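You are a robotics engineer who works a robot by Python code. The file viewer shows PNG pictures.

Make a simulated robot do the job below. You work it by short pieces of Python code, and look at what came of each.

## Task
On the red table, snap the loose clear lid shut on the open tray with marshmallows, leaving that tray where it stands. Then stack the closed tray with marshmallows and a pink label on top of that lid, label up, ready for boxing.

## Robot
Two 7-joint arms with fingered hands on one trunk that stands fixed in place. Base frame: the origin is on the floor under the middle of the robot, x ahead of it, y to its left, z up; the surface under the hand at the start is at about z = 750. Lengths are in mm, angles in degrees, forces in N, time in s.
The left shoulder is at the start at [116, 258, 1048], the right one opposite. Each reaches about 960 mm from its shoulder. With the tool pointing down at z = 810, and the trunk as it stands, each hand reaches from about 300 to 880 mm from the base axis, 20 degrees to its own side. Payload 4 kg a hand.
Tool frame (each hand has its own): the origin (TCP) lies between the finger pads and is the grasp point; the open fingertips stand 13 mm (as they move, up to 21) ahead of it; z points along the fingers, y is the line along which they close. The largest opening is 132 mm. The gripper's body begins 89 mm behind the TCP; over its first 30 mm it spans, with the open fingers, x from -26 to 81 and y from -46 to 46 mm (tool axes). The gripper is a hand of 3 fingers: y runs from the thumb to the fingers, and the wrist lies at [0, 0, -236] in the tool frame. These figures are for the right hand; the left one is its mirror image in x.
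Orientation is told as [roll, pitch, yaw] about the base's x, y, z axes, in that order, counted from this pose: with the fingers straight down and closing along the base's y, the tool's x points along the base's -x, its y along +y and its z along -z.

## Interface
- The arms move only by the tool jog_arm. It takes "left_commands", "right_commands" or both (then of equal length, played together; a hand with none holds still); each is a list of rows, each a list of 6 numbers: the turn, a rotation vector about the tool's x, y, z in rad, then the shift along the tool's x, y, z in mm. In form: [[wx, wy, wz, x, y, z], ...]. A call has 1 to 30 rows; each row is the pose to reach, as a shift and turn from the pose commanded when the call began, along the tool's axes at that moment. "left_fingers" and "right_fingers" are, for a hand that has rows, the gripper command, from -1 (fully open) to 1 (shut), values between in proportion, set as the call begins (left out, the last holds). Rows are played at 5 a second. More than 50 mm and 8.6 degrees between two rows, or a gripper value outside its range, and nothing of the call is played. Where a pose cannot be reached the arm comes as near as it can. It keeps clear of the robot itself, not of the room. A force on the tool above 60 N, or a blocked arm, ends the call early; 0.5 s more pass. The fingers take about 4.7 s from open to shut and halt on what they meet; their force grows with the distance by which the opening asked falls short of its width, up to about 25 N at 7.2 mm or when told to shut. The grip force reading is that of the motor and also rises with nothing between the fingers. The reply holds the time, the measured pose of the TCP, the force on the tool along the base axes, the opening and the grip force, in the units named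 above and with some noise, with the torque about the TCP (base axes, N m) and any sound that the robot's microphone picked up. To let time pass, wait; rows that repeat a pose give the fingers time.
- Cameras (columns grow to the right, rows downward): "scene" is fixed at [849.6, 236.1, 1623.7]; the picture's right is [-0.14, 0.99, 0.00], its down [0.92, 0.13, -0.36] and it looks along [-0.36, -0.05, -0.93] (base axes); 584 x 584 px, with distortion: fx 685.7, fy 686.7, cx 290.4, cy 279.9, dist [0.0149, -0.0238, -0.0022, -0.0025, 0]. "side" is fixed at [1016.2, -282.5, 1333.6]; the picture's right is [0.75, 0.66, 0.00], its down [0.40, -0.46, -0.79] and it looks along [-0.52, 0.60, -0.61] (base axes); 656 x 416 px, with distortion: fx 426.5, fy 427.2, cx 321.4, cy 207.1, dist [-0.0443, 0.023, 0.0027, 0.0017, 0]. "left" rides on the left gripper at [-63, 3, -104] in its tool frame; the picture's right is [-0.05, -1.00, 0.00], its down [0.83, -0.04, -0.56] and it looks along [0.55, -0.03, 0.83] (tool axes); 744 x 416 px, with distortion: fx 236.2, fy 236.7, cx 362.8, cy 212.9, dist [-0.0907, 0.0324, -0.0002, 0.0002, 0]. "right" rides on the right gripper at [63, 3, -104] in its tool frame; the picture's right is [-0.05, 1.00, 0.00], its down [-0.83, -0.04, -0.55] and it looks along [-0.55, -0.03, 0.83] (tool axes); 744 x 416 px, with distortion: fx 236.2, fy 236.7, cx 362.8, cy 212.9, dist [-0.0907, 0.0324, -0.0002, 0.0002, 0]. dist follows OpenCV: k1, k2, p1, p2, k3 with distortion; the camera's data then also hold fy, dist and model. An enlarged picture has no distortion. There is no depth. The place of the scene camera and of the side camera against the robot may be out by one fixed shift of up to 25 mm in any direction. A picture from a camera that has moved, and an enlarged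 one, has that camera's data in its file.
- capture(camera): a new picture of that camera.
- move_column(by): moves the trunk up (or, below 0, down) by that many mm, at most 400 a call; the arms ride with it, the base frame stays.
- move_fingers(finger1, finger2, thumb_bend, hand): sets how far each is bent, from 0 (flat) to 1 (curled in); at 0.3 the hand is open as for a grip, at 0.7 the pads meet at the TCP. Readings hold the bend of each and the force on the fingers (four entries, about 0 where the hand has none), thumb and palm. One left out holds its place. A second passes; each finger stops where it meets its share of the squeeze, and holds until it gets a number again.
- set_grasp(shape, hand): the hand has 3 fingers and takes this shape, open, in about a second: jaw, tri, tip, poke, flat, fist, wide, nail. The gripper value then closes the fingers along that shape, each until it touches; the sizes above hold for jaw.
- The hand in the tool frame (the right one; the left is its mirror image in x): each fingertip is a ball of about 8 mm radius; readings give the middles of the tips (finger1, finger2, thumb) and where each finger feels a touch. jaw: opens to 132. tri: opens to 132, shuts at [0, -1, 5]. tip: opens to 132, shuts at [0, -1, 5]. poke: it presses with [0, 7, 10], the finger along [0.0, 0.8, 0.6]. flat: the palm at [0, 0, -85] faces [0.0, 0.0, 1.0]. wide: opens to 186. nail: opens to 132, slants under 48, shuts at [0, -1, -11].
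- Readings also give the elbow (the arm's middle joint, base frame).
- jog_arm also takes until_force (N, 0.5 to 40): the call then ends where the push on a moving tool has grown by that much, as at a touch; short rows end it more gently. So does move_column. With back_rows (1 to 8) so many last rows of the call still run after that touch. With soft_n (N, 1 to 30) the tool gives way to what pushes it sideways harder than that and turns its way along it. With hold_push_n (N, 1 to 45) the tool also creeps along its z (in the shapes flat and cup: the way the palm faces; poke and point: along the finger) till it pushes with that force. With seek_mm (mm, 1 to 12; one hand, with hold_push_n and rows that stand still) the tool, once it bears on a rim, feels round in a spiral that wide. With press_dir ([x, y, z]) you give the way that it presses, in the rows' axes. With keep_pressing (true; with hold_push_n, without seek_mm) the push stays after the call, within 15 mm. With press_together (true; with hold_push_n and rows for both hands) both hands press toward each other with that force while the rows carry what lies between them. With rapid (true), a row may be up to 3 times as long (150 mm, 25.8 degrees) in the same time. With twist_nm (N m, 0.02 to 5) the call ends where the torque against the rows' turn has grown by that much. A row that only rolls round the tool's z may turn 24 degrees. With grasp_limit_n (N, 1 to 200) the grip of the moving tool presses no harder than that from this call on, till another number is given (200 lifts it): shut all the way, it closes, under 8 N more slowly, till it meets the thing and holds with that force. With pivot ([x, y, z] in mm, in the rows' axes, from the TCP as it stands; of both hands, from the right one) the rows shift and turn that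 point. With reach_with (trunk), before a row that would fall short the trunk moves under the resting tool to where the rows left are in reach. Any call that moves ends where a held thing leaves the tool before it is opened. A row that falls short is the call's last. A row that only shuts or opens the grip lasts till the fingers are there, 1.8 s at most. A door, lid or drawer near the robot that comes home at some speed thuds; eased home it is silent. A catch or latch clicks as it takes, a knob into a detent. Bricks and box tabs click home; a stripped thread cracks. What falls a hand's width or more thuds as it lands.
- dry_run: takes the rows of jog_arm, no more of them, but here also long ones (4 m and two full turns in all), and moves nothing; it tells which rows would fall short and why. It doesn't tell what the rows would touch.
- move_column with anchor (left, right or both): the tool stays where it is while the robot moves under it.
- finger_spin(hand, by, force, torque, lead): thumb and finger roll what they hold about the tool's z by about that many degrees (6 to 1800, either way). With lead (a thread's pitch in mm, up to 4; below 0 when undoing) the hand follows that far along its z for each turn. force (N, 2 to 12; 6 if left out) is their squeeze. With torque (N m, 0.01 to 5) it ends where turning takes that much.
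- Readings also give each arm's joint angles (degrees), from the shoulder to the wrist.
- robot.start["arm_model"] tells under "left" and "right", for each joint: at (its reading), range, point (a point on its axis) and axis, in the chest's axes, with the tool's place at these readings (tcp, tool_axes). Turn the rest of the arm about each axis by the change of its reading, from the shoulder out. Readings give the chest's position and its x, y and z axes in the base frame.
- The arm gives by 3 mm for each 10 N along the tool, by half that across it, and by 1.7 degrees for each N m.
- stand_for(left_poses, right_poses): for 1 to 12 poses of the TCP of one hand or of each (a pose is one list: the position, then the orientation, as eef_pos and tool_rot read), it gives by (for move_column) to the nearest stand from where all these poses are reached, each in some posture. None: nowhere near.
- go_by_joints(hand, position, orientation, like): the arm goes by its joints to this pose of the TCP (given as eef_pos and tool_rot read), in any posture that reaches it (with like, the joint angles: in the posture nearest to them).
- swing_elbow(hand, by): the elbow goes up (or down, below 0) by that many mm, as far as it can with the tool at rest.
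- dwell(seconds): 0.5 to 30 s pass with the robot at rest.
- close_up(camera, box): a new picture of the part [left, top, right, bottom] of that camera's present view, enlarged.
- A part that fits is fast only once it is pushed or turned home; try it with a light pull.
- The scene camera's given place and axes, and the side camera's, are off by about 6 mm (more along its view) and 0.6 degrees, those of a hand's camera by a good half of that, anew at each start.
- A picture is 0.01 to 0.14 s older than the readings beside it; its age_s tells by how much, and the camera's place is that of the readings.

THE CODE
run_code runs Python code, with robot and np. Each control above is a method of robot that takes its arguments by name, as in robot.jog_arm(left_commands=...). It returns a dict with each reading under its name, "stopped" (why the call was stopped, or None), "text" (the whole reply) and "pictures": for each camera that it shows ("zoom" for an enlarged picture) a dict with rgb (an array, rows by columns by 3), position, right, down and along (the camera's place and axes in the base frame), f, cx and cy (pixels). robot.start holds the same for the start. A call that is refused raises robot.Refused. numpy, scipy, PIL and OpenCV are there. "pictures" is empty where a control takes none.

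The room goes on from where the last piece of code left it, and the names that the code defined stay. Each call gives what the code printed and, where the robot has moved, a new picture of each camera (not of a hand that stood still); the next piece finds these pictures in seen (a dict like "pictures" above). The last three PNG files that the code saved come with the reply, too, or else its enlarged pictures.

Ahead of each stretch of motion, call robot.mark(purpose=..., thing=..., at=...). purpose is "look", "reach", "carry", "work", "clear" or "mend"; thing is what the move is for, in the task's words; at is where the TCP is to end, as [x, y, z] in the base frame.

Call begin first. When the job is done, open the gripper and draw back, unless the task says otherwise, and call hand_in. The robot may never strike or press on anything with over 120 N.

Request:
begin()

```text
The code runs in /workdir/runs/start0.
time_s: 0.0
left_eef_pos: [350.2, 425.8, 1027.3]
left_tool_rot: [0.0, 0.0, -0.1]
left_force: [0.4, -0.8, 0.1]
left_torque: [-0.02, -0.03, -0.05]
left_grip_width: 131.9
left_grasp_force: 0.0
left_shape: jaw
left_bend: [0.3, 0.3, 0.3]
left_finger forces: [0.1, 0.0, 0.0, 0.0, 0.0, 0.0]
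left_fingertips: [[-11.7, 74.8, 4.6], [12.1, 74.2, 5.5], [0.1, -75.2, 4.1]]
left_joint angles: [65.4, 127.1, -26.2, 122.4, -55.0, 97.0, -78.2]
left_elbow: [-6.2, 537.5, 1200.4]
right_eef_pos: [554.0, -42.5, 998.0]
right_tool_rot: [-0.1, 0.0, -0.1]
right_force: [-0.2, 0.3, 0.4]
right_torque: [0.0, 0.0, 0.0]
right_grip_width: 131.7
right_grasp_force: 0.2
right_shape: jaw
right_bend: [0.3, 0.3, 0.3]
right_finger forces: [0.0, 0.0, 0.0, 0.0, 0.1, 0.0]
right_fingertips: [[11.9, 74.4, 5.2], [-11.9, 74.5, 4.8], [0.9, -74.6, 4.2]]
right_joint angles: [110.4, 24.3, -63.4, 108.5, 100.7, -115.2, -3.1]
right_elbow: [440.0, -374.1, 1073.8]
trunk travel left (down, up): [-103.0, 358.0]
chest position: [82.4, 2.6, 1060.4]
chest axes: [[0.9458, -0.0007, -0.3248], [0.0002, 1.0, -0.0014], [0.3248, 0.0013, 0.9458]]
at 0 s; pictures: scene, right, left, side
```

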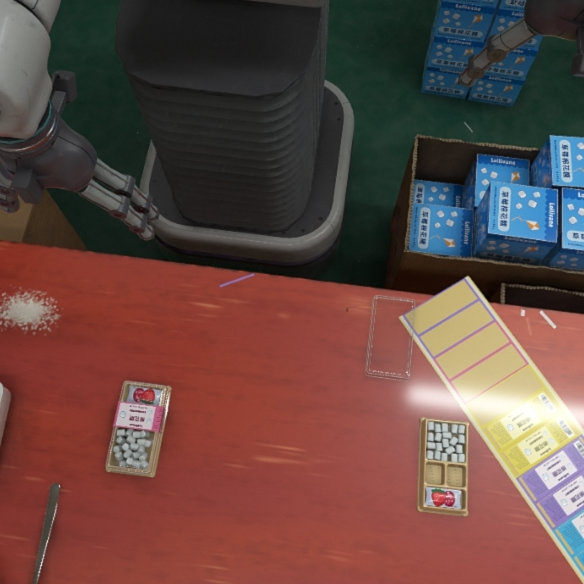

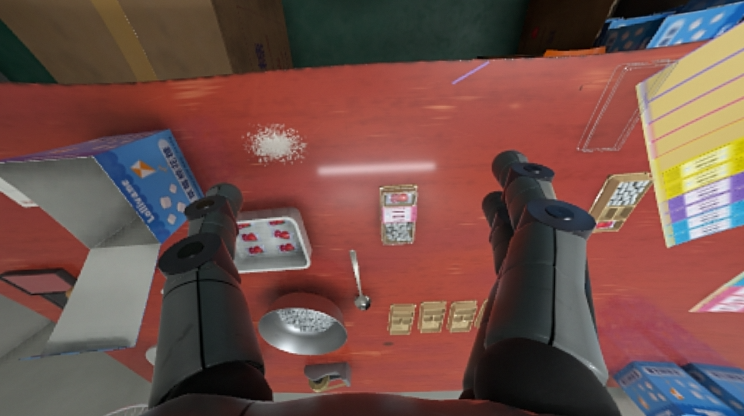

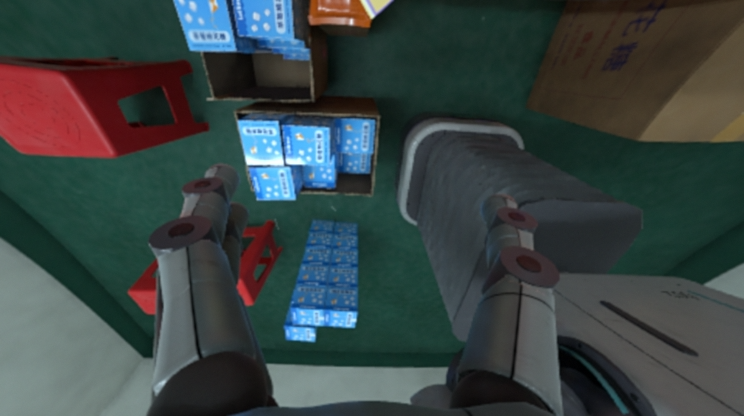

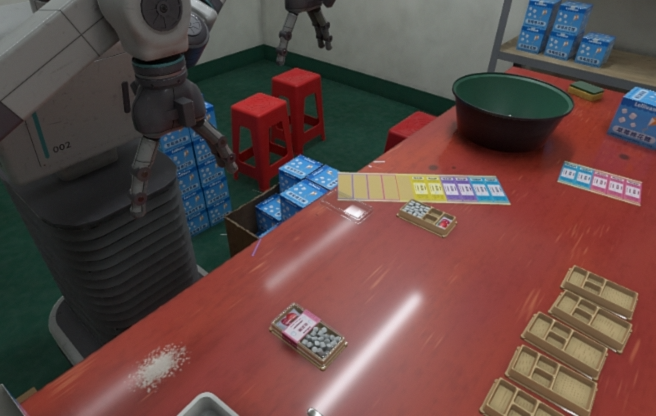

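```python
from PIL import Image
import cv2
print(robot.start.keys())
for k,v in robot.start['pictures'].items():
    print(k,{a:(b if a!='rgb' else b.shape) for a,b in v.items()})
Z={}
def zoom(name,cam,box):
    r=robot.close_up(camera=cam,box=box)
    p=r['pictures']['zoom']; Z[name]=p
    Image.fromarray(p['rgb']).save(name+'.png')
    print(name,{a:(b if a!='rgb' else b.shape) for a,b in p.items()})
    return p
zoom('s_lid','scene',[340,285,445,390])
zoom('s_tray','scene',[385,410,500,525])
zoom('s_closed','scene',[80,370,195,485])
print(robot.start['arm_model'])
```

```text
dict_keys(['stopped', 'text', 'time_s', 'left_eef_pos', 'left_tool_rot', 'left_force', 'left_torque', 'left_grip_width', 'left_grasp_force', 'left_shape', 'left_bend', 'left_finger forces', 'left_fingertips', 'left_joint angles', 'left_elbow', 'right_eef_pos', 'right_tool_rot', 'right_force', 'right_torque', 'right_grip_width', 'right_grasp_force', 'right_shape', 'right_bend', 'right_finger forces', 'right_fingertips', 'right_joint angles', 'right_elbow', 'trunk travel left (down, up)', 'chest position', 'chest axes', 'pictures', 'arm_model'])
scene {'position': array([ 849.6,  236.1, 1623.7]), 'right': array([-0.137 ,  0.9906,  0.    ]), 'down': array([ 0.9222,  0.1275, -0.365 ]), 'along': array([-0.3616, -0.05  , -0.931 ]), 'f': 685.7, 'cx': 290.4, 'cy': 279.9, 'fy': 686.7, 'dist': array([ 0.0149, -0.0238, -0.0022, -0.0025,  0.    ]), 'model': 'radial', 'age_s': 0.028, 'rgb': (584, 584, 3)}
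right {'position': array([ 490.2,  -39.2, 1101. ]), 'right': array([ 5.230e-02,  9.986e-01, -4.000e-04]), 'down': array([ 0.8306, -0.0434,  0.5552]), 'along': array([ 0.5544, -0.0293, -0.8318]), 'f': 236.2, 'cx': 362.8, 'cy': 212.9, 'fy': 236.7, 'dist': array([-0.0907,  0.0324, -0.0002,  0.0002,  0.    ]), 'model': 'radial', 'age_s': 0.047, 'rgb': (416, 744, 3)}
left {'position': array([ 413.4,  429.5, 1129.1]), 'right': array([ 5.310e-02, -9.986e-01,  1.000e-04]), 'down': array([-0.8306, -0.0441,  0.5552]), 'along': array([-0.5543, -0.0295, -0.8318]), 'f': 236.2, 'cx': 362.8, 'cy': 212.9, 'fy': 236.7, 'dist': array([-0.0907,  0.0324, -0.0002,  0.0002,  0.    ]), 'model': 'radial', 'age_s': 0.029, 'rgb': (416, 744, 3)}
side {'position': array([1016.2, -282.5, 1333.6]), 'right': array([0.7538, 0.6571, 0.    ]), 'down': array([ 0.4013, -0.4603, -0.7919]), 'along': array([-0.5203,  0.5969, -0.6107]), 'f': 426.5, 'cx': 321.4, 'cy': 207.1, 'fy': 427.2, 'dist': array([-0.0443,  0.023 ,  0.0027,  0.0017,  0.    ]), 'model': 'radial', 'age_s': 0.04, 'rgb': (416, 656, 3)}
s_lid {'position': array([ 849.6,  236.1, 1623.7]), 'right': array([-0.137 ,  0.9906,  0.    ]), 'down': array([ 0.9222,  0.1275, -0.365 ]), 'along': array([-0.3616, -0.05  , -0.931 ]), 'f': 3805.6, 'cx': -275.7, 'cy': -27.8, 'age_s': 0.028, 'rgb': (584, 584, 3)}
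s_tray {'position': array([ 849.6,  236.1, 1623.7]), 'right': array([-0.137 ,  0.9906,  0.    ]), 'down': array([ 0.9222,  0.1275, -0.365 ]), 'along': array([-0.3616, -0.05  , -0.931 ]), 'f': 3468.8, 'cx': -479.4, 'cy': -657.8, 'age_s': 0.028, 'rgb': (584, 584, 3)}
s_closed {'position': array([ 849.6,  236.1, 1623.7]), 'right': array([-0.137 ,  0.9906,  0.    ]), 'down': array([ 0.9222,  0.1275, -0.365 ]), 'along': array([-0.3616, -0.05  , -0.931 ]), 'f': 3486.7, 'cx': 1067.2, 'cy': -457.4, 'age_s': 0.028, 'rgb': (584, 584, 3)}
{'left': {'at': [65.43, 127.13, -26.24, 122.4, -55.0, 97.0, -78.23], 'range': [[-66.0, 170.0], [-23.0, 147.0], [-147.0, 147.0], [2.0, 144.0], [-164.0, 164.0], [-115.0, 115.0], [-172.0, 172.0]], 'point': [[35.1, 183.2, 0.1], [35.1, 256.7, 0.2], [-21.0, 337.9, 25.6], [-130.1, 535.7, 106.1], [-28.5, 537.3, 175.9], [181.3, 422.4, 281.4], [199.4, 422.4, 229.4]], 'axis': [[0.0005, -1.0, -0.0013], [0.4118, -0.001, 0.9113], [0.5504, -0.7967, -0.2496], [0.4694, 0.5426, -0.6967], [-0.8779, 0.202, -0.4341], [0.1916, 0.9791, 0.0683], [-0.3285, -0.0016, 0.9445]], 'slides': [False, False, False, False, False, False, False], 'tcp': [259.0, 422.7, 58.1], 'tool_axes': [[-0.9445, -0.0006, -0.3286], [-0.0011, 1.0, 0.0013], [0.3285, 0.0016, -0.9445]]}, 'right': {'at': [110.41, 24.35, -63.37, 108.52, 100.72, -115.24, -3.09], 'range': [[-66.0, 170.0], [-23.0, 147.0], [-147.0, 147.0], [2.0, 144.0], [-164.0, 164.0], [-115.0, 115.0], [-172.0, 172.0]], 'point': [[35.3, -186.1, -0.4], [35.3, -259.7, -0.5], [122.2, -301.7, 32.2], [330.8, -374.1, 125.8], [346.9, -270.7, 191.0], [384.5, -45.6, 318.7], [402.5, -45.6, 266.7]], 'axis': [[0.0005, -1.0, -0.0013], [0.3529, 0.0014, -0.9357], [0.8526, -0.4123, 0.3209], [-0.4882, -0.4096, 0.7706], [-0.0942, 0.9026, 0.4201], [0.9433, -0.054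, 0.3276], [0.3281, 0.0015, -0.9446]], 'slides': [False, False, False, False, False, False, False], 'tcp': [462.0, -45.3, 95.4], 'tool_axes': [[-0.9446, 0.0001, -0.3281], [-0.0004, 1.0, 0.0014], [0.3281, 0.0015, -0.9446]]}}
at 0 s; pictures: s_lid.png, s_tray.png, s_closed.png
```

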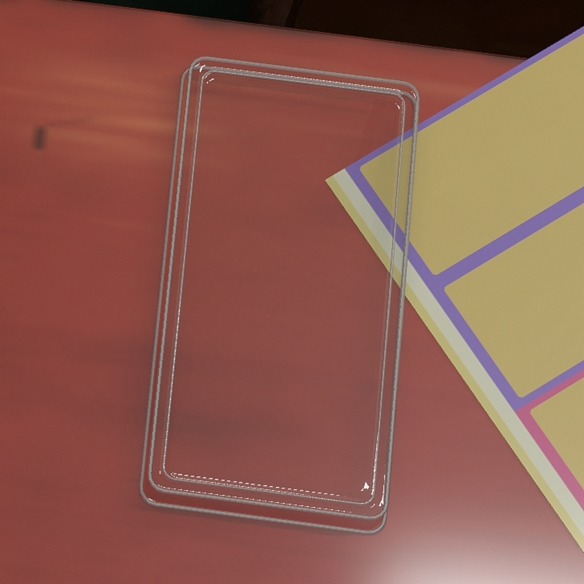

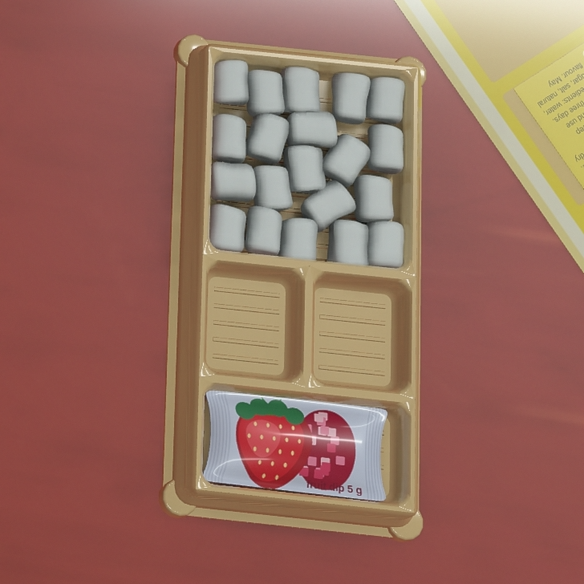

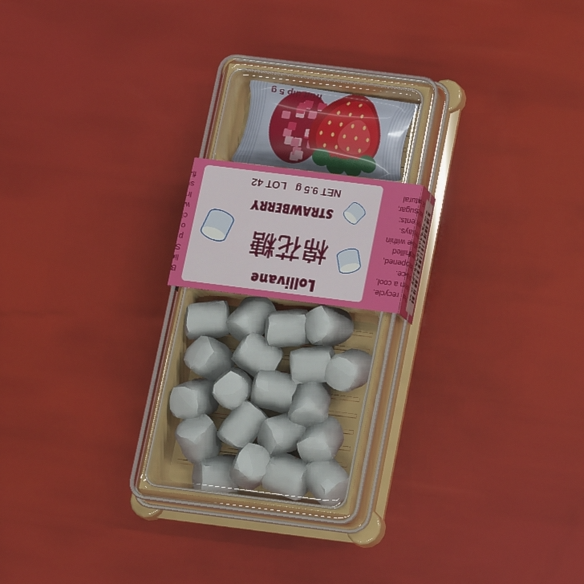

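```python
zoom('d_lid','side',[310,185,380,230])
zoom('d_tray','side',[388,190,468,242])
zoom('d_closed','side',[250,297,366,372])
```

```text
d_lid {'position': array([1016.2, -282.5, 1333.6]), 'right': array([0.7538, 0.6571, 0.    ]), 'down': array([ 0.4013, -0.4603, -0.7919]), 'along': array([-0.5203,  0.5969, -0.6107]), 'f': 3962.9, 'cx': 108.4, 'cy': 205.4, 'age_s': 0.04, 'rgb': (418, 656, 3)}
d_tray {'position': array([1016.2, -282.5, 1333.6]), 'right': array([0.7538, 0.6571, 0.    ]), 'down': array([ 0.4013, -0.4603, -0.7919]), 'along': array([-0.5203,  0.5969, -0.6107]), 'f': 3421.4, 'cx': -529.3, 'cy': 138.3, 'age_s': 0.04, 'rgb': (418, 656, 3)}
d_closed {'position': array([1016.2, -282.5, 1333.6]), 'right': array([0.7538, 0.6571, 0.    ]), 'down': array([ 0.4013, -0.4603, -0.7919]), 'along': array([-0.5203,  0.5969, -0.6107]), 'f': 2359.3, 'cx': 403.5, 'cy': -496.9, 'age_s': 0.04, 'rgb': (418, 656, 3)}
at 0 s; pictures: d_lid.png, d_tray.png, d_closed.png
```

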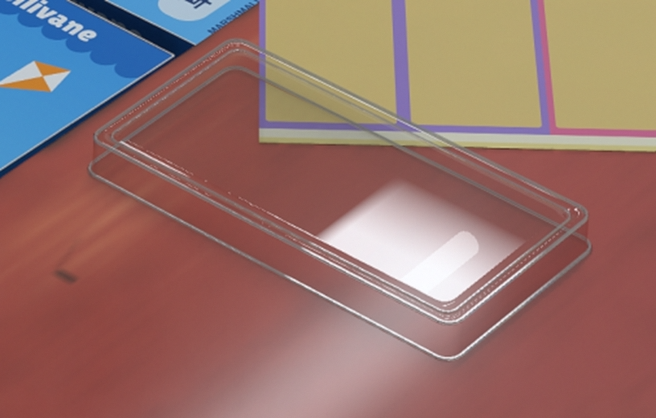

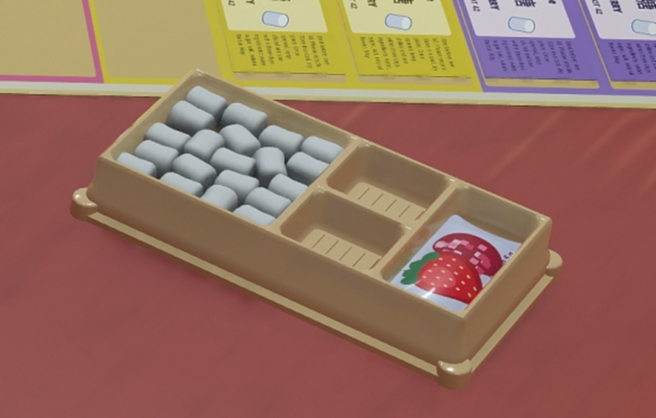

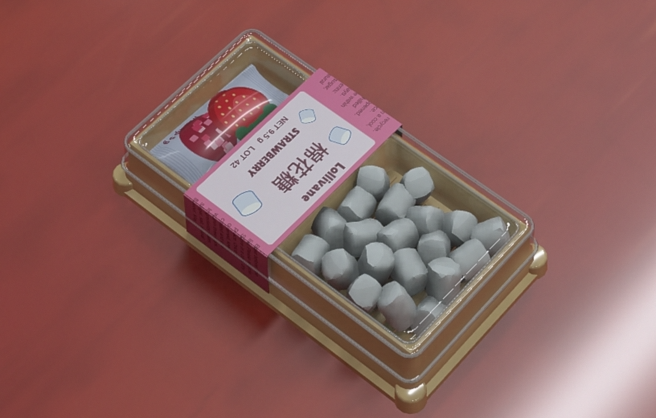

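```python
zoom('r_lid','right',[540,50,720,160])
zoom('r_tray','right',[560,165,690,240])
zoom('r_closed','right',[330,175,470,255])
```

```text
r_lid {'position': array([ 490.2,  -39.2, 1101. ]), 'right': array([ 5.230e-02,  9.986e-01, -4.000e-04]), 'down': array([ 0.8306, -0.0434,  0.5552]), 'along': array([ 0.5544, -0.0293, -0.8318]), 'f': 827.4, 'cx': -595.3, 'cy': 606.3, 'age_s': 0.047, 'rgb': (417, 744, 3)}
r_tray {'position': array([ 490.2,  -39.2, 1101. ]), 'right': array([ 5.230e-02,  9.986e-01, -4.000e-04]), 'down': array([ 0.8306, -0.0434,  0.5552]), 'along': array([ 0.5544, -0.0293, -0.8318]), 'f': 1232.2, 'cx': -1064.0, 'cy': 265.8, 'age_s': 0.047, 'rgb': (417, 744, 3)}
r_closed {'position': array([ 490.2,  -39.2, 1101. ]), 'right': array([ 5.230e-02,  9.986e-01, -4.000e-04]), 'down': array([ 0.8306, -0.0434,  0.5552]), 'along': array([ 0.5544, -0.0293, -0.8318]), 'f': 1208.5, 'cx': 176.7, 'cy': 197.5, 'age_s': 0.047, 'rgb': (417, 744, 3)}
at 0 s; pictures: r_lid.png, r_tray.png, r_closed.png
```

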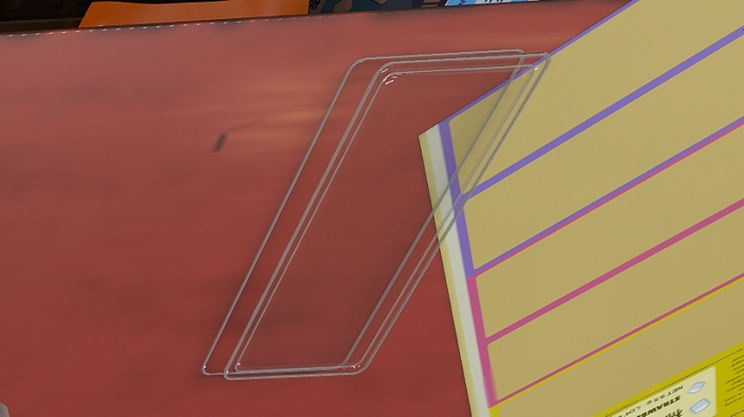

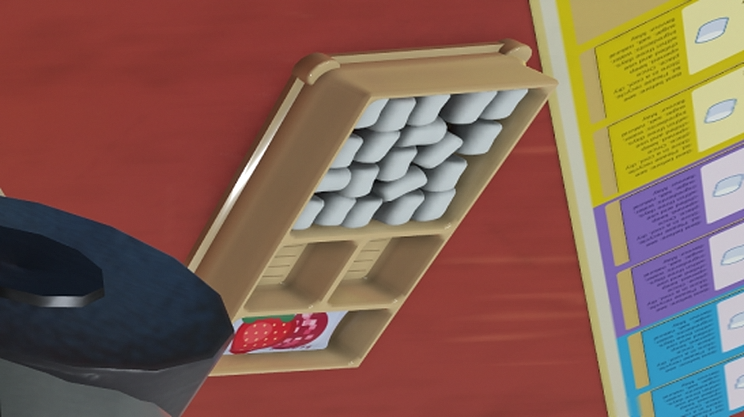

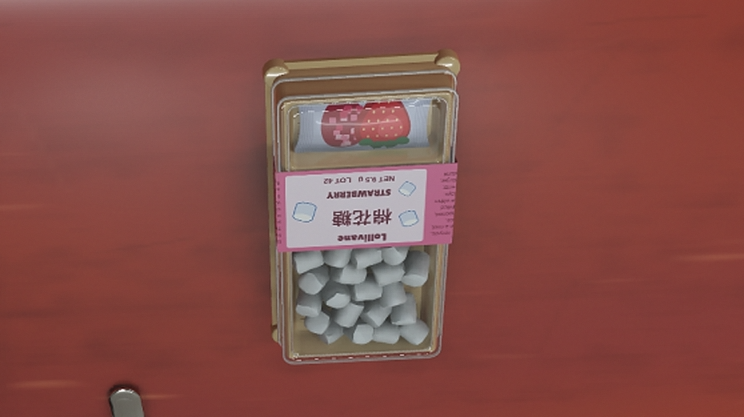

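```python
from scipy.spatial.transform import Rotation as Rot
from scipy.optimize import least_squares
np.set_printoptions(precision=2,suppress=True,linewidth=160)
def ray(p,u,v):
    if 'dist' in p and p.get('dist') is not None:
        K=np.array([[p['f'],0,p['cx']],[0,p.get('fy',p['f']),p['cy']],[0,0,1]])
        x,y=cv2.undistortPointsIter(np.array([[[u,v]]],float),K,np.array(p['dist']),None,None,(3,100,1e-9))[0,0]
    else:
        x=(u-p['cx'])/p['f']; y=(v-p['cy'])/p['f']
    d=p['along']+x*p['right']+y*p['down']
    return np.array(p['position'],float), d/np.linalg.norm(d)
def onz(p,u,v,z):
    o,d=ray(p,u,v); return o+d*(z-o[2])/d[2]
def tri(obs):
    A=np.zeros((3,3));b=np.zeros(3);R=[]
    for p,u,v in obs:
        o,d=ray(Z[p] if isinstance(p,str) else p,u,v);M=np.eye(3)-np.outer(d,d);A+=M;b+=M@o;R.append((o,M))
    X=np.linalg.solve(A,b)
    return X,np.array([np.linalg.norm(M@(X-o)) for o,M in R])
F={
'sheetc':[('s_lid',326,180),('d_lid',260,142),('r_lid',419,136)],
'spot':[('s_lid',39,138),('d_lid',66,276),('r_lid',219,143)],
'tf_mm':[('s_tray',190,50),('d_tray',84,203),('r_tray',314,68)],
'tf_mp':[('s_tray',411,72),('r_tray',514,52)],
'tf_pm':[('s_tray',179,497),('d_tray',453,371)],
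'tf_pp':[('s_tray',407,523),('d_tray',549,263)],
'tt_mm':[('s_tray',207,44),('d_tray',100,157),('r_tray',371,95)],
'tt_mp':[('s_tray',421,66),('d_tray',196,69),('r_tray',557,82)],
'tt_pm':[('s_tray',196,489),('d_tray',465,318)],
'tt_pp':[('s_tray',417,514),('d_tray',551,218),('r_tray',359,367)],
'cf_mp':[('s_closed',451,96),('r_closed',447,62)],
'cf_mm':[('d_closed',124,178),('r_closed',275,71)],
'cf_pm':[('s_closed',146,505),('d_closed',410,396),('r_closed',280,335)],
'cf_pp':[('s_closed',368,528),('d_closed',535,260)],
'lab1':[('s_closed',218,225),('d_closed',246,204),('r_closed',304,212)],
'lab2':[('s_closed',354,213),('d_closed',307,116),('r_closed',407,188)],
'lab3':[('s_closed',348,261),('d_closed',340,136),('r_closed',408,218)],
}
for k,o in F.items():
    X,e=tri(o); print(k,X,e)
    if len(o)==3:
        print('     sd',tri(o[:2])[0],' sr',tri([o[0],o[2]])[0],' dr',tri(o[1:])[0])
```

```text
sheetc [535.25 337.59 746.15] [7.63 7.8  0.24]
     sd [534.88 337.79 745.58]  sr [538.04 342.71 739.87]  dr [534.25 327.22 755.2 ]
spot [533.64 266.95 744.42] [7.71 7.99 1.02]
     sd [533.29 267.39 744.59]  sr [536.3  271.94 736.  ]  dr [532.87 257.07 754.33]
tf_mm [671.1  377.6  750.79] [6.16 7.03 1.6 ]
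     sd [669.56 379.23 748.59]  sr [675.01 382.12 746.17]  dr [668.6  367.65 757.95]
tf_mp [672.41 437.59 747.99] [1.18 1.18]
tf_pm [777.37 384.57 747.36] [5.43 5.43]
tf_pp [776.1  438.75 749.01] [5.24 5.24]
tt_mm [672.55 379.31 767.06] [5.73 6.59 1.26]
     sd [671.08 380.81 764.52]  sr [676.17 383.46 763.49]  dr [670.14 370.21 773.37]
tt_mp [670.79 431.5  766.99] [5.78 6.85 1.49]
     sd [668.98 433.51 763.71]  sr [674.43 435.9  763.89]  dr [668.51 421.06 773.58]
tt_pm [776.59 385.6  764.33] [5.15 5.15]
tt_pp [776.45 434.32 768.62] [5.35 6.53 2.15]
     sd [774.63 437.24 764.5 ]  sr [780.57 438.27 766.15]  dr [773.22 424.38 774.39]
cf_mp [680.73  47.03 734.87] [5.69 5.69]
cf_mm [674.08 -16.1  755.12] [1.23 1.23]
cf_pm [786.4   -8.43 748.44] [10.03  5.61  7.89]
     sd [783.26  -3.6  739.84]  sr [791.55  -8.11 741.57]  dr [783.76 -14.96 756.57]
cf_pp [781.85  52.27 740.79] [5.45 5.45]
lab1 [719.36  -1.68 765.06] [9.92 6.16 7.32]
     sd [715.95   2.77 758.3 ]  sr [724.4   -1.25 756.47]  dr [717.08  -8.12 773.37]
lab2 [711.82  31.83 765.11] [9.11 6.3  6.68]
     sd [708.79  36.05 759.91]  sr [716.89  32.71 756.12]  dr [709.42  25.25 773.31]
lab3 [723.79  32.87 765.24] [9.04 6.1  6.8 ]
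     sd [720.72  37.2  759.73]  sr [728.83  33.73 756.81]  dr [721.4   26.27 773.28]
at 0 s; pictures: none, as the robot has not moved
```

```python
def camR(p):
    M=np.stack([p['right'],p['down'],p['along']],1); U,S,Vt=np.linalg.svd(M); return U@Vt
def proj(p,X,dp=np.zeros(3),dr=np.zeros(3)):
    R=camR(p)@Rot.from_rotvec(dr).as_matrix()
    Xc=(np.atleast_2d(X)-(np.array(p['position'])+dp))@R
    x=Xc[:,0]/Xc[:,2];y=Xc[:,1]/Xc[:,2]
    if p.get('dist') is not None:
        k1,k2,p1,p2,k3=p['dist'];r2=x*x+y*y;s=1+k1*r2+k2*r2**2+k3*r2**3
        x,y=x*s+2*p1*x*y+p2*(r2+2*x*x),y*s+p1*(r2+2*y*y)+2*p2*x*y
    return np.stack([p['f']*x+p['cx'],p.get('fy',p['f'])*y+p['cy']],1)
keys=list(F)
def unpack(v):
    sh=v[:3]; C={'s':(sh+v[3:6],v[6:9]),'d':(sh+v[9:12],v[12:15]),'r':(v[15:18],v[18:21])}
    return C,v[21:].reshape(-1,3)
def res(v):
    C,P=unpack(v); r=[v[:3]/12,v[3:6]/5,v[6:9]/np.radians(.5),v[9:12]/5,v[12:15]/np.radians(.5),v[15:18]/2.5,v[18:21]/np.radians(.3)]
    for k,X in zip(keys,P):
        for n,u,w in F[k]:
            r.append((proj(Z[n],X,*C[n[0]])[0]-[u,w])/2.5)
    r.append([(P[0,2]-750)/3,(P[1,2]-P[0,2])/0.5])
    return np.concatenate(r)
v0=np.concatenate([np.zeros(21)]+[tri(F[k])[0] for k in keys])
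s=least_squares(res,v0,loss='soft_l1',x_scale='jac')
C0,P0=unpack(s.x)
for k in C0: print(k,C0[k][0],np.degrees(C0[k][1]))
for k,X in zip(keys,P0): print(k,X,[np.round(proj(Z[n],X,*C0[n[0]])[0]-[u,w],1).tolist() for n,u,w in F[k]])
def onz2(n,u,v,z,C=None):
    C=C or C0; p=Z[n]; dp,dr=C[n[0]]
    R=camR(p)@Rot.from_rotvec(dr).as_matrix(); d=R@[(u-p['cx'])/p['f'],(v-p['cy'])/p['f'],1]; o=p['position']+dp
    return o+d*(z-o[2])/d[2]
zt=P0[1,2]
for uv in [(181,68),(139,505),(385,536)]: print('lid bottom s',onz2('s_lid',*uv,zt))
for uv in [(84,172),(451,363),(595,246),(238,66)]: print('lid bottom d',onz2('d_lid',*uv,zt))
for uv in [(354,58),(199,375),(526,49)]: print('lid bottom r',onz2('r_lid',*uv,zt))
for n in ['s_lid','d_lid','d_closed']:
    Image.fromarray(Z[n]['rgb']).resize((Z[n]['rgb'].shape[1]*2,Z[n]['rgb'].shape[0]*2),Image.LANCZOS).save(n+'_2.png')
```

```text
s [-1.21 -9.12 17.31] [ 0.24 -0.29  0.05]
d [-1.16 -7.94  2.97] [-0.06  0.34 -0.06]
r [ 0.05  0.29 -1.31] [ 0.   -0.13 -0.2 ]
sheetc [533.49 328.03 751.41] [[-0.1, -0.3], [0.9, 0.0], [-0.5, -0.8]]
spot [532.28 256.84 751.39] [[-0.6, -0.1], [0.6, 0.0], [0.3, -0.4]]
tf_mm [668.74 369.3  753.85] [[-0.3, -0.4], [0.2, 1.1], [0.8, 0.2]]
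tf_mp [666.39 425.41 754.12] [[1.0, -1.3], [-0.9, 1.0]]
tf_pm [777.22 374.11 753.42] [[0.0, 0.0], [-0.0, -0.0]]
tf_pp [775.84 429.   754.36] [[0.1, 0.7], [-0.8, -0.2]]
tt_mm [670.07 371.14 770.04] [[1.0, 0.3], [-1.0, -0.9], [-1.1, 0.4]]
tt_mp [668.37 423.95 769.04] [[-1.2, 1.4], [0.3, -0.3], [0.7, -1.4]]
tt_pm [776.38 375.27 770.19] [[0.2, 0.8], [-0.9, -0.2]]
tt_pp [774.34 427.7  769.66] [[-0.1, -1.0], [1.1, 0.1], [-0.2, 0.0]]
cf_mp [673.54  37.4  752.29] [[-0.4, 0.1], [0.4, -0.2]]
cf_mm [673.95 -17.99 752.68] [[0.2, -0.1], [-0.2, -0.1]]
cf_pm [784.28 -16.47 753.42] [[-0.6, -0.9], [0.9, 0.4], [0.7, -0.1]]
cf_pp [782.55  39.32 752.96] [[0.3, 1.2], [-1.5, -0.4]]
lab1 [717.02  -9.75 770.72] [[-0.5, -0.2], [0.7, -0.1], [0.0, -0.4]]
lab2 [709.41  23.56 770.97] [[0.5, -0.3], [-0.3, 0.4], [-0.1, 0.7]]
lab3 [721.36  24.61 770.92] [[0.5, -0.1], [-0.6, 0.4], [0.1, 0.6]]
lid bottom s [509.16 289.99 751.39]
lid bottom s [620.99 290.53 751.39]
lid bottom s [620.47 349.07 751.39]
lid bottom d [508.69 290.11 751.39]
lid bottom d [619.87 291.   751.39]
lid bottom d [619.6  348.4  751.39]
lid bottom d [508.85 349.17 751.39]
lid bottom r [508.09 290.95 751.39]
lid bottom r [620.49 290.88 751.39]
lid bottom r [508.42 348.89 751.39]
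at 0 s; pictures: s_lid_2.png, d_lid_2.png, d_closed_2.png
```

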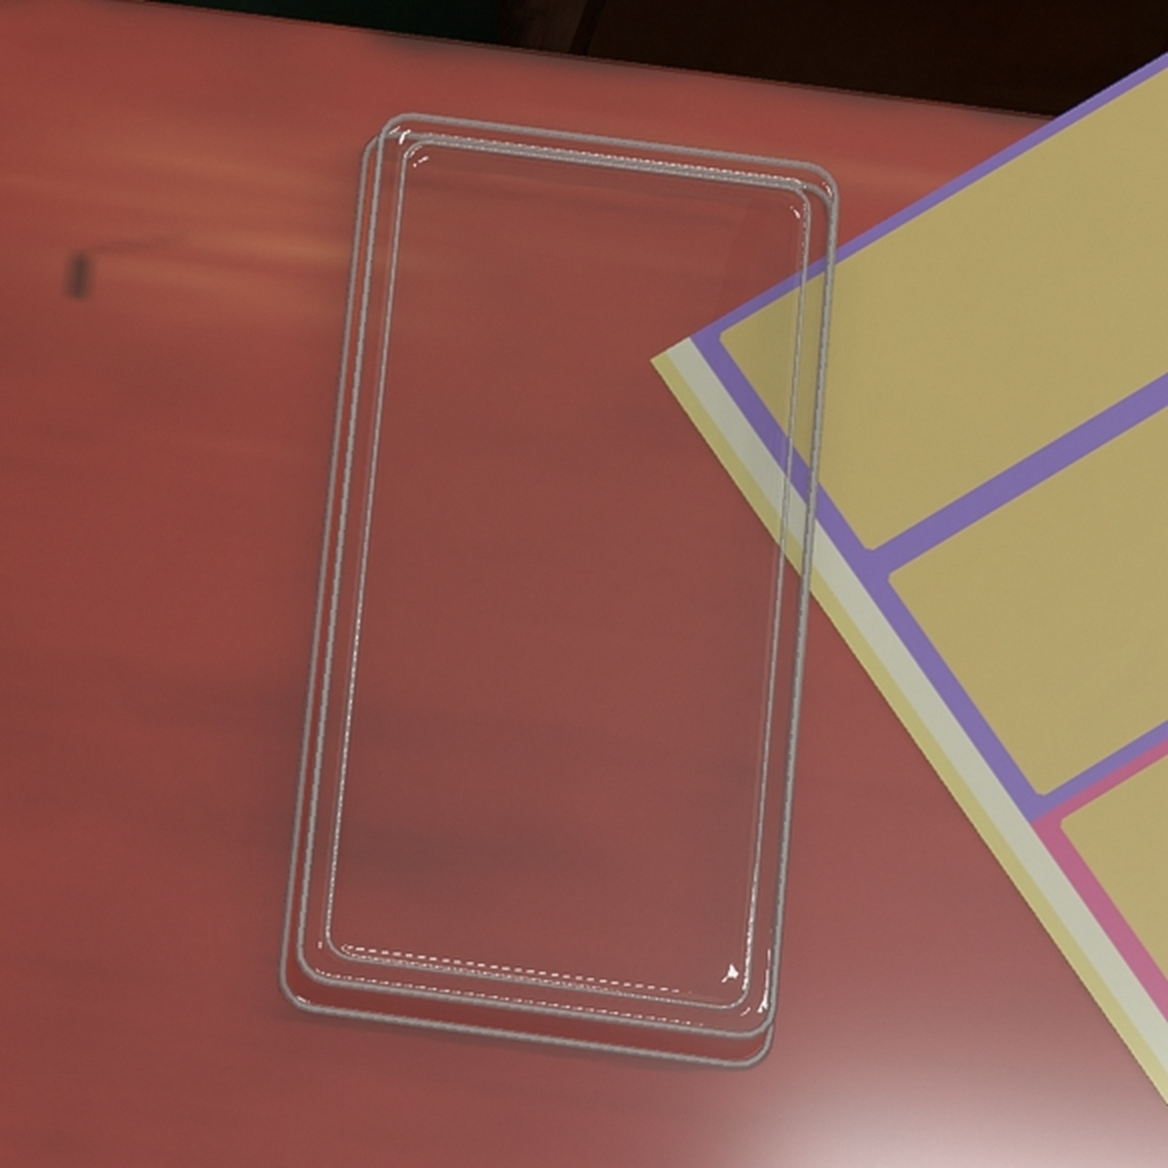

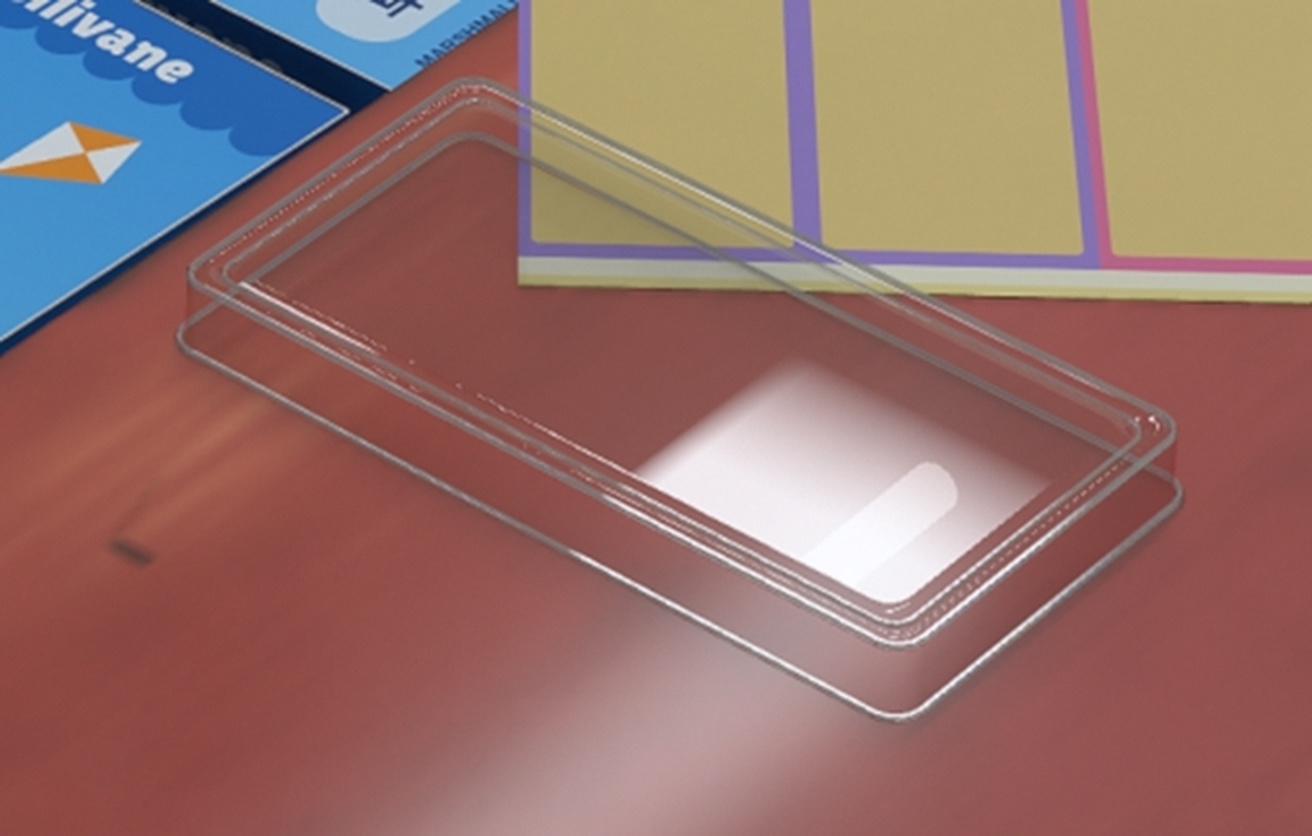

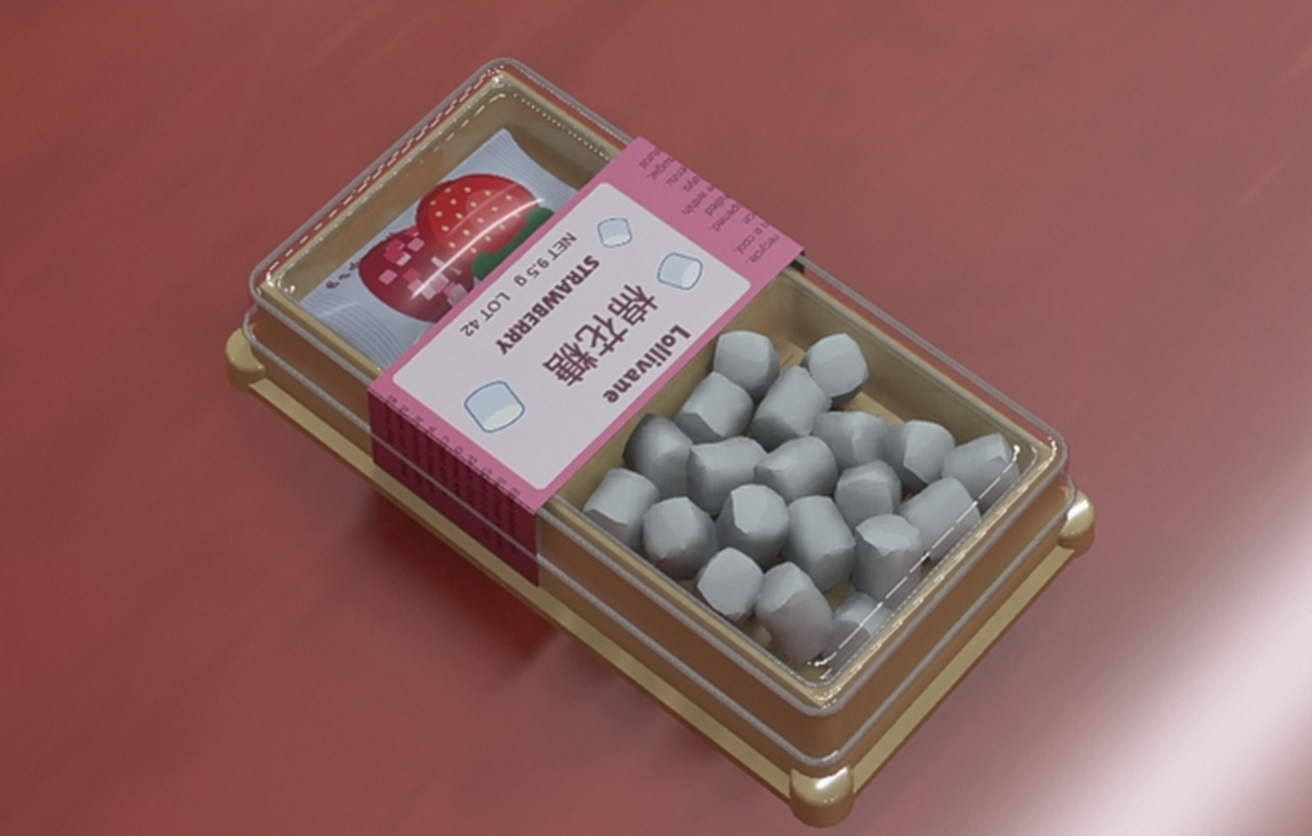

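```python
def tri2(obs,C=None):
    C=C or C0
    f=lambda X:np.concatenate([proj(Z[n],X,*C[n[0]])[0]-[u,w] for n,u,w in obs])
    s=least_squares(f,tri(obs)[0]);return s.x,np.round(s.fun,1)
print('lid top',tri2([('s_lid',192,56),('d_lid',90,137),('r_lid',383,62)]))
print('lid top',tri2([('s_lid',419,84),('d_lid',236.5,36.5),('r_lid',553,54)]))
print('lid top',tri2([('s_lid',148.5,489),('d_lid',450,327.5),('r_lid',221,380)]))
print('lid top',tri2([('s_lid',386,520),('d_lid',591.5,212.5),('r_lid',365,374)]))
print('closed top',tri2([('s_closed',221,53),('d_closed',121,141),('r_closed',276,97)]))
print('closed top',tri2([('s_closed',441,80),('d_closed',250,26),('r_closed',459,89)]))
print('closed top',tri2([('s_closed',129,497),('d_closed',411,362),('r_closed',283,364)]))
print('closed top',tri2([('s_closed',358,525),('d_closed',538,225),('r_closed',440,357)]))
print('closed skirt',tri2([('d_closed',119,165),('r_closed',273,77)]))
print('closed skirt',tri2([('s_closed',368,536),('d_closed',541,251)]))
R0=np.diag([-1.,1,-1])
def Rof(rpy): return Rot.from_euler('xyz',rpy,degrees=True).as_matrix()@R0
def rpyof(R): return Rot.from_matrix(R@R0.T).as_euler('xyz',degrees=True)
cmd={'left':[np.array(robot.start['left_eef_pos']),Rof([0,0,0])]}
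def rows_for(poses,h='left'):
    p0,Rc=cmd[h]
    return [list(map(float,np.concatenate([Rot.from_matrix(Rc.T@R).as_rotvec(),Rc.T@(np.array(p)-p0)]))) for p,R in poses]
P=[([564,320,830],Rof([0,0,0])),([564,320,768],Rof([0,0,0])),([640,360,820],Rof([0,0,1])),([722,400,800],Rof([0,0,2])),([722,400,770],Rof([0,0,2])),([722,400,840],Rof([0,0,2])),([729,10,840],Rof([0,0,1])),([729,10,770],Rof([0,0,1]))]
print(robot.dry_run(left_commands=rows_for(P))['text'])
print(robot.stand_for(left_poses=[list(p)+list(rpyof(R)) for p,R in P])['text'])
```

```text
lid top (array([509.32, 291.71, 761.51]), array([ 0.2, -0.7,  0.3, -0.1, -0.5,  0.3]))
lid top (array([509.57, 347.36, 761.8 ]), array([-0.6,  0.8,  0.2,  0.1,  0.5, -0.8]))
lid top (array([619.07, 291.45, 761.19]), array([-0.8, -1.3,  1.8,  0.2, -0.1, -0.8]))
lid top (array([618.94, 347.43, 762.03]), array([-0.4, -1.8,  2.4, -1. , -2. , -1. ]))
closed top (array([674.18, -18.55, 770.46]), array([ 1.2, -0. , -1.9,  0.8,  0.6,  1.4]))
closed top (array([673.34,  37.72, 770.31]), array([-1. , -0.2,  1.3, -0.3,  0.1, -0.9]))
closed top (array([784.27, -16.47, 769.66]), array([-0.3, -0.5,  0.2,  0.4,  0.7,  0.1]))
closed top (array([783.19,  39.88, 769.49]), array([-1.1,  0. ,  0.7, -0.4,  0.6, -1.1]))
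closed skirt (array([673.  , -18.78, 758.68]), array([-0.4,  0.2,  0.5,  0.2]))
closed skirt (array([784.35,  40.48, 757.42]), array([-0.1, -0.5,  0.6,  0.2]))
every row is in reach
left fingertips at the last pose, as now bent (base frame): [[739.0, 83.0, 767.0], [715.0, 83.0, 767.0], [730.0, -66.0, 768.0]]
by: -100.0
at 0 s; pictures: scene, side
```

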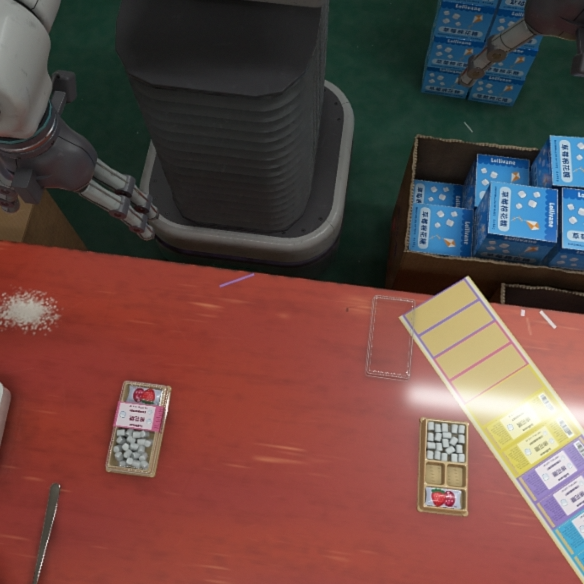

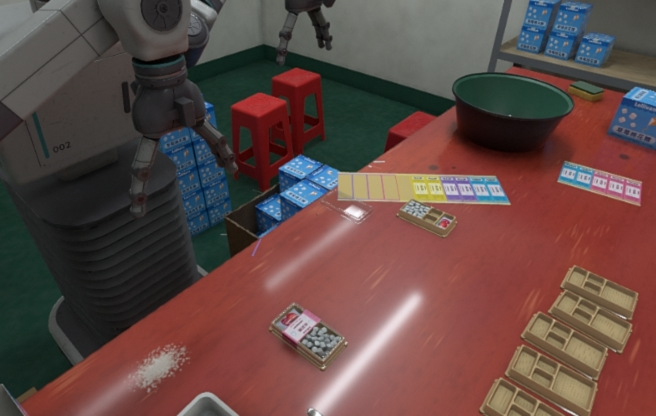

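```python
for p,R in P:
    print(p,robot.stand_for(left_poses=[list(p)+list(rpyof(R))])['text'])
for k in [2,5,8]:
    r=robot.dry_run(left_commands=rows_for(P[:k]));print(r['text']); 
print({k:v for k,v in r.items() if k!='pictures'})
for ext in [[760,400,770],[790,400,770],[820,400,770],[750,0,770],[770,0,770]]:
    print(ext,robot.dry_run(left_commands=rows_for(P[:4]+[(ext,Rof([0,0,1]))]))['text'])
```

```text
[564, 320, 830] by: 0.0
[564, 320, 768] by: 0.0
[640, 360, 820] by: 0.0
[722, 400, 800] by: -100.0
[722, 400, 770] by: -100.0
[722, 400, 840] by: -100.0
[729, 10, 840] by: -100.0
[729, 10, 770] by: -100.0
every row is in reach
left fingertips at the last pose, as now bent (base frame): [[575.0, 393.0, 764.0], [551.0, 393.0, 764.0], [564.0, 244.0, 766.0]]
every row is in reach
left fingertips at the last pose, as now bent (base frame): [[731.0, 473.0, 767.0], [707.0, 473.0, 767.0], [724.0, 324.0, 768.0]]
every row is in reach
left fingertips at the last pose, as now bent (base frame): [[739.0, 83.0, 767.0], [715.0, 83.0, 767.0], [730.0, -66.0, 768.0]]
{'stopped': None, 'text': 'every row is in reach\nleft fingertips at the last pose, as now bent (base frame): [[739.0, 83.0, 767.0], [715.0, 83.0, 767.0], [730.0, -66.0, 768.0]]', 'every row is in reach': '', 'left fingertips at the last pose, as now bent (base frame)': [[739.0, 83.0, 767.0], [715.0, 83.0, 767.0], [730.0, -66.0, 768.0]]}
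[760, 400, 770] every row is in reach
left fingertips at the last pose, as now bent (base frame): [[770.0, 473.0, 767.0], [746.0, 473.0, 767.0], [761.0, 324.0, 768.0]]
[790, 400, 770] every row is in reach
left fingertips at the last pose, as now bent (base frame): [[800.0, 473.0, 767.0], [776.0, 473.0, 767.0], [791.0, 324.0, 768.0]]
[820, 400, 770] left hand would fall short: row 5 (row 5: the arm is stretched; short by 5.0 mm and 0.0 degrees; another posture of the arm reaches the last pose; with reach_with the robot looks for a place from which the rows are in reach)
left fingertips at the last pose, as now bent (base frame): [[830.0, 473.0, 767.0], [806.0, 473.0, 767.0], [821.0, 324.0, 768.0]]
[750, 0, 770] every row is in reach
left fingertips at the last pose, as now bent (base frame): [[760.0, 73.0, 767.0], [736.0, 73.0, 767.0], [751.0, -76.0, 768.0]]
[770, 0, 770] every row is in reach
left fingertips at the last pose, as now bent (base frame): [[780.0, 73.0, 767.0], [756.0, 73.0, 767.0], [771.0, -76.0, 768.0]]
at 0 s; pictures: scene, side
```

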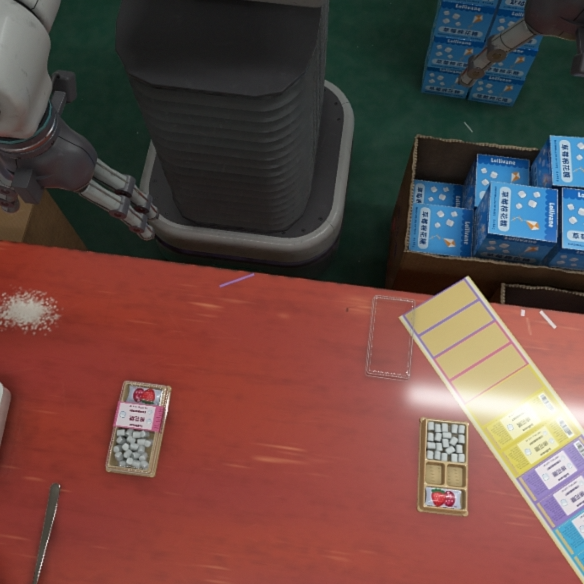

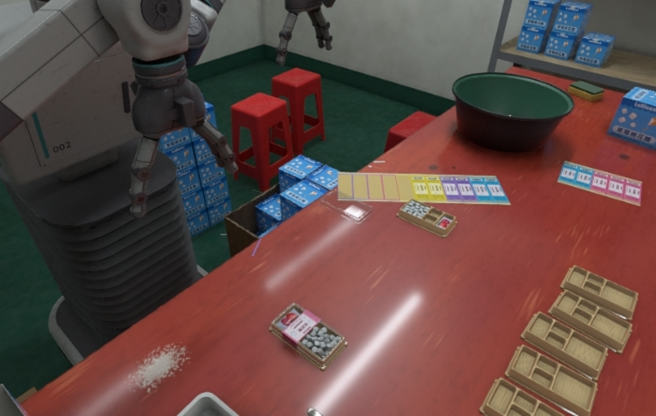

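```python
from math import comb
LOG=[]
def show(r,h='left'):
    print('t',r.get('time_s'),'stopped:',r['stopped'])
    for l in r['text'].split('\n'):
        if not l.startswith(('right_','trunk','chest axes','time_s')): print('  ',l)
def bez(ctrl,n,R1=None,ease=True):
    p0,Rc=cmd['left']; pts=np.array([p0]+[np.array(c,float) for c in ctrl]); m=len(pts)-1
    tt=np.linspace(0,1,400); B=sum(comb(m,i)*(tt**i*(1-tt)**(m-i))[:,None]*pts[i] for i in range(m+1))
    L=np.r_[0,np.cumsum(np.linalg.norm(np.diff(B,axis=0),axis=1))]+1e-9*tt
    R1=Rc if R1 is None else R1; w=Rot.from_matrix(Rc.T@R1).as_rotvec(); out=[]
    for i in range(1,n+1):
        s=i/n
        if ease: s=0.5-0.5*np.cos(np.pi*s)
        out.append((np.array([np.interp(s*L[-1],L,B[:,j]) for j in range(3)]),Rc@Rot.from_rotvec(w*s).as_matrix()))
    return out
def play(poses,**kw):
    r=robot.jog_arm(left_commands=rows_for(poses),**kw); LOG.append(r)
    if r['stopped'] or 'hold_push_n' in kw or 'soft_n' in kw:
        cmd['left']=[np.array(r['left_eef_pos']),poses[-1][1]]
    else: cmd['left']=[np.array(poses[-1][0],float),poses[-1][1]]
    show(r); return r
gv=lambda w:1-2*w/132
robot.mark(purpose='reach',thing='loose clear lid',at=[564,320,770])
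r=play(bez([[480,350,960],[564,319.5,880],[564,319.5,805]],13,Rof([0,0,0])),left_fingers=gv(76))
```

```text
t 3.8 stopped: None
   left_eef_pos: [562.9, 319.5, 809.6]
   left_tool_rot: [0.0, 0.1, -0.1]
   left_force: [-0.4, -0.1, -0.5]
   left_torque: [0.0, -0.02, -0.04]
   left_grip_width: 76.7
   left_grasp_force: 0.1
   left_shape: jaw
   left_bend: [0.47, 0.47, 0.47]
   left_finger forces: [0.1, 0.0, 0.0, 0.0, 0.0, 0.0]
   left_fingertips: [[-11.8, 45.7, 5.2], [12.1, 44.6, 5.4], [0.2, -47.0, 4.3]]
   left_joint angles: [-17.5, 132.7, 18.2, 104.7, -60.0, 59.6, -63.0]
   left_elbow: [279.7, 503.4, 1224.7]
   left joints allow a turn about the tool's z of: [110.0, -240.0]
   chest position: [83.9, 1.3, 1060.3]
at 4 s; pictures: scene, left, side
```

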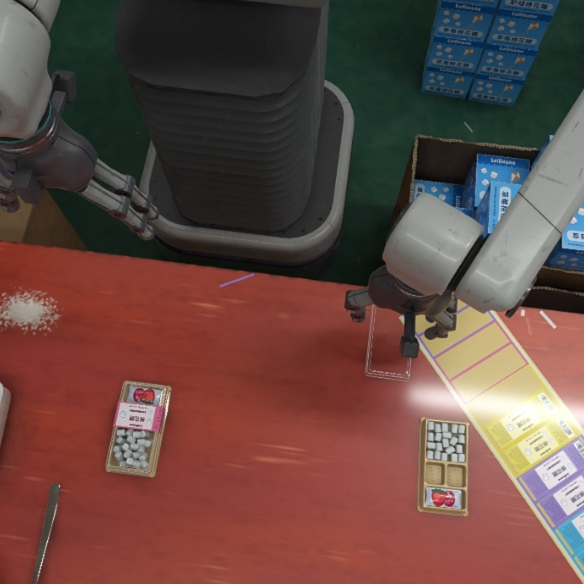

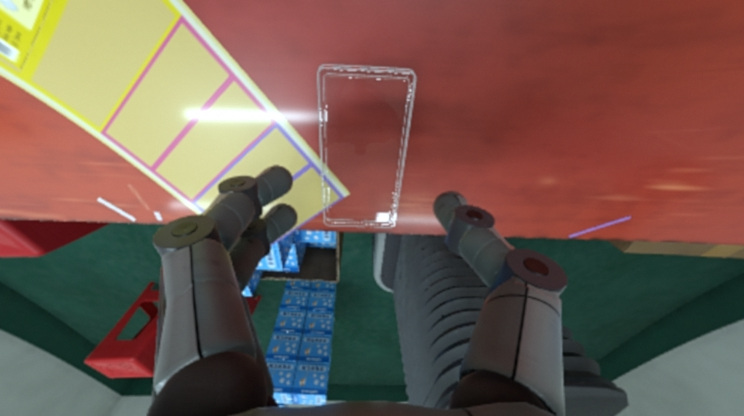

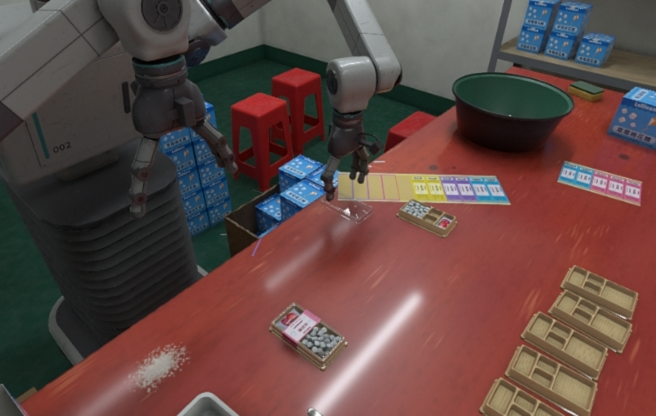

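```python
r=robot.capture(camera='left'); print(r['text']); p=r['pictures']['left']; print({a:b for a,b in p.items() if a!='rgb'})
print({a:b for a,b in LOG[-1]['pictures'].get('left',{}).items() if a!='rgb'})
Z['l0']=p
zoom('l_lid','left',[190,50,540,246])
zoom('d_h1','side',[290,150,410,226])
zoom('r_h1','right',[540,20,744,160])
```

```text
taken
{'position': array([625.1, 322. , 911. ]), 'right': array([ 0.05, -1.  ,  0.  ]), 'down': array([-0.83, -0.04,  0.56]), 'along': array([-0.56, -0.03, -0.83]), 'f': 236.2, 'cx': 362.8, 'cy': 212.9, 'fy': 236.7, 'dist': array([-0.09,  0.03, -0.  ,  0.  ,  0.  ]), 'model': 'radial', 'age_s': 0.054}
{}
l_lid {'position': array([625.1, 322. , 911. ]), 'right': array([ 0.05, -1.  ,  0.  ]), 'down': array([-0.83, -0.04,  0.56]), 'along': array([-0.56, -0.03, -0.83]), 'f': 471.5, 'cx': 367.4, 'cy': 346.6, 'age_s': 0.054, 'rgb': (417, 744, 3)}
d_h1 {'position': array([1016.2, -282.5, 1333.6]), 'right': array([0.75, 0.66, 0.  ]), 'down': array([ 0.4 , -0.46, -0.79]), 'along': array([-0.52,  0.6 , -0.61]), 'f': 2325.6, 'cx': 171.7, 'cy': 313.5, 'age_s': 0.031, 'rgb': (418, 656, 3)}
r_h1 {'position': array([ 490.2,  -39.3, 1101.1]), 'right': array([ 0.05,  1.  , -0.  ]), 'down': array([ 0.83, -0.04,  0.55]), 'along': array([ 0.55, -0.03, -0.83]), 'f': 646.4, 'cx': -407.8, 'cy': 561.9, 'age_s': 0.038, 'rgb': (417, 744, 3)}
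at 4 s; pictures: l_lid.png, d_h1.png, r_h1.png
```

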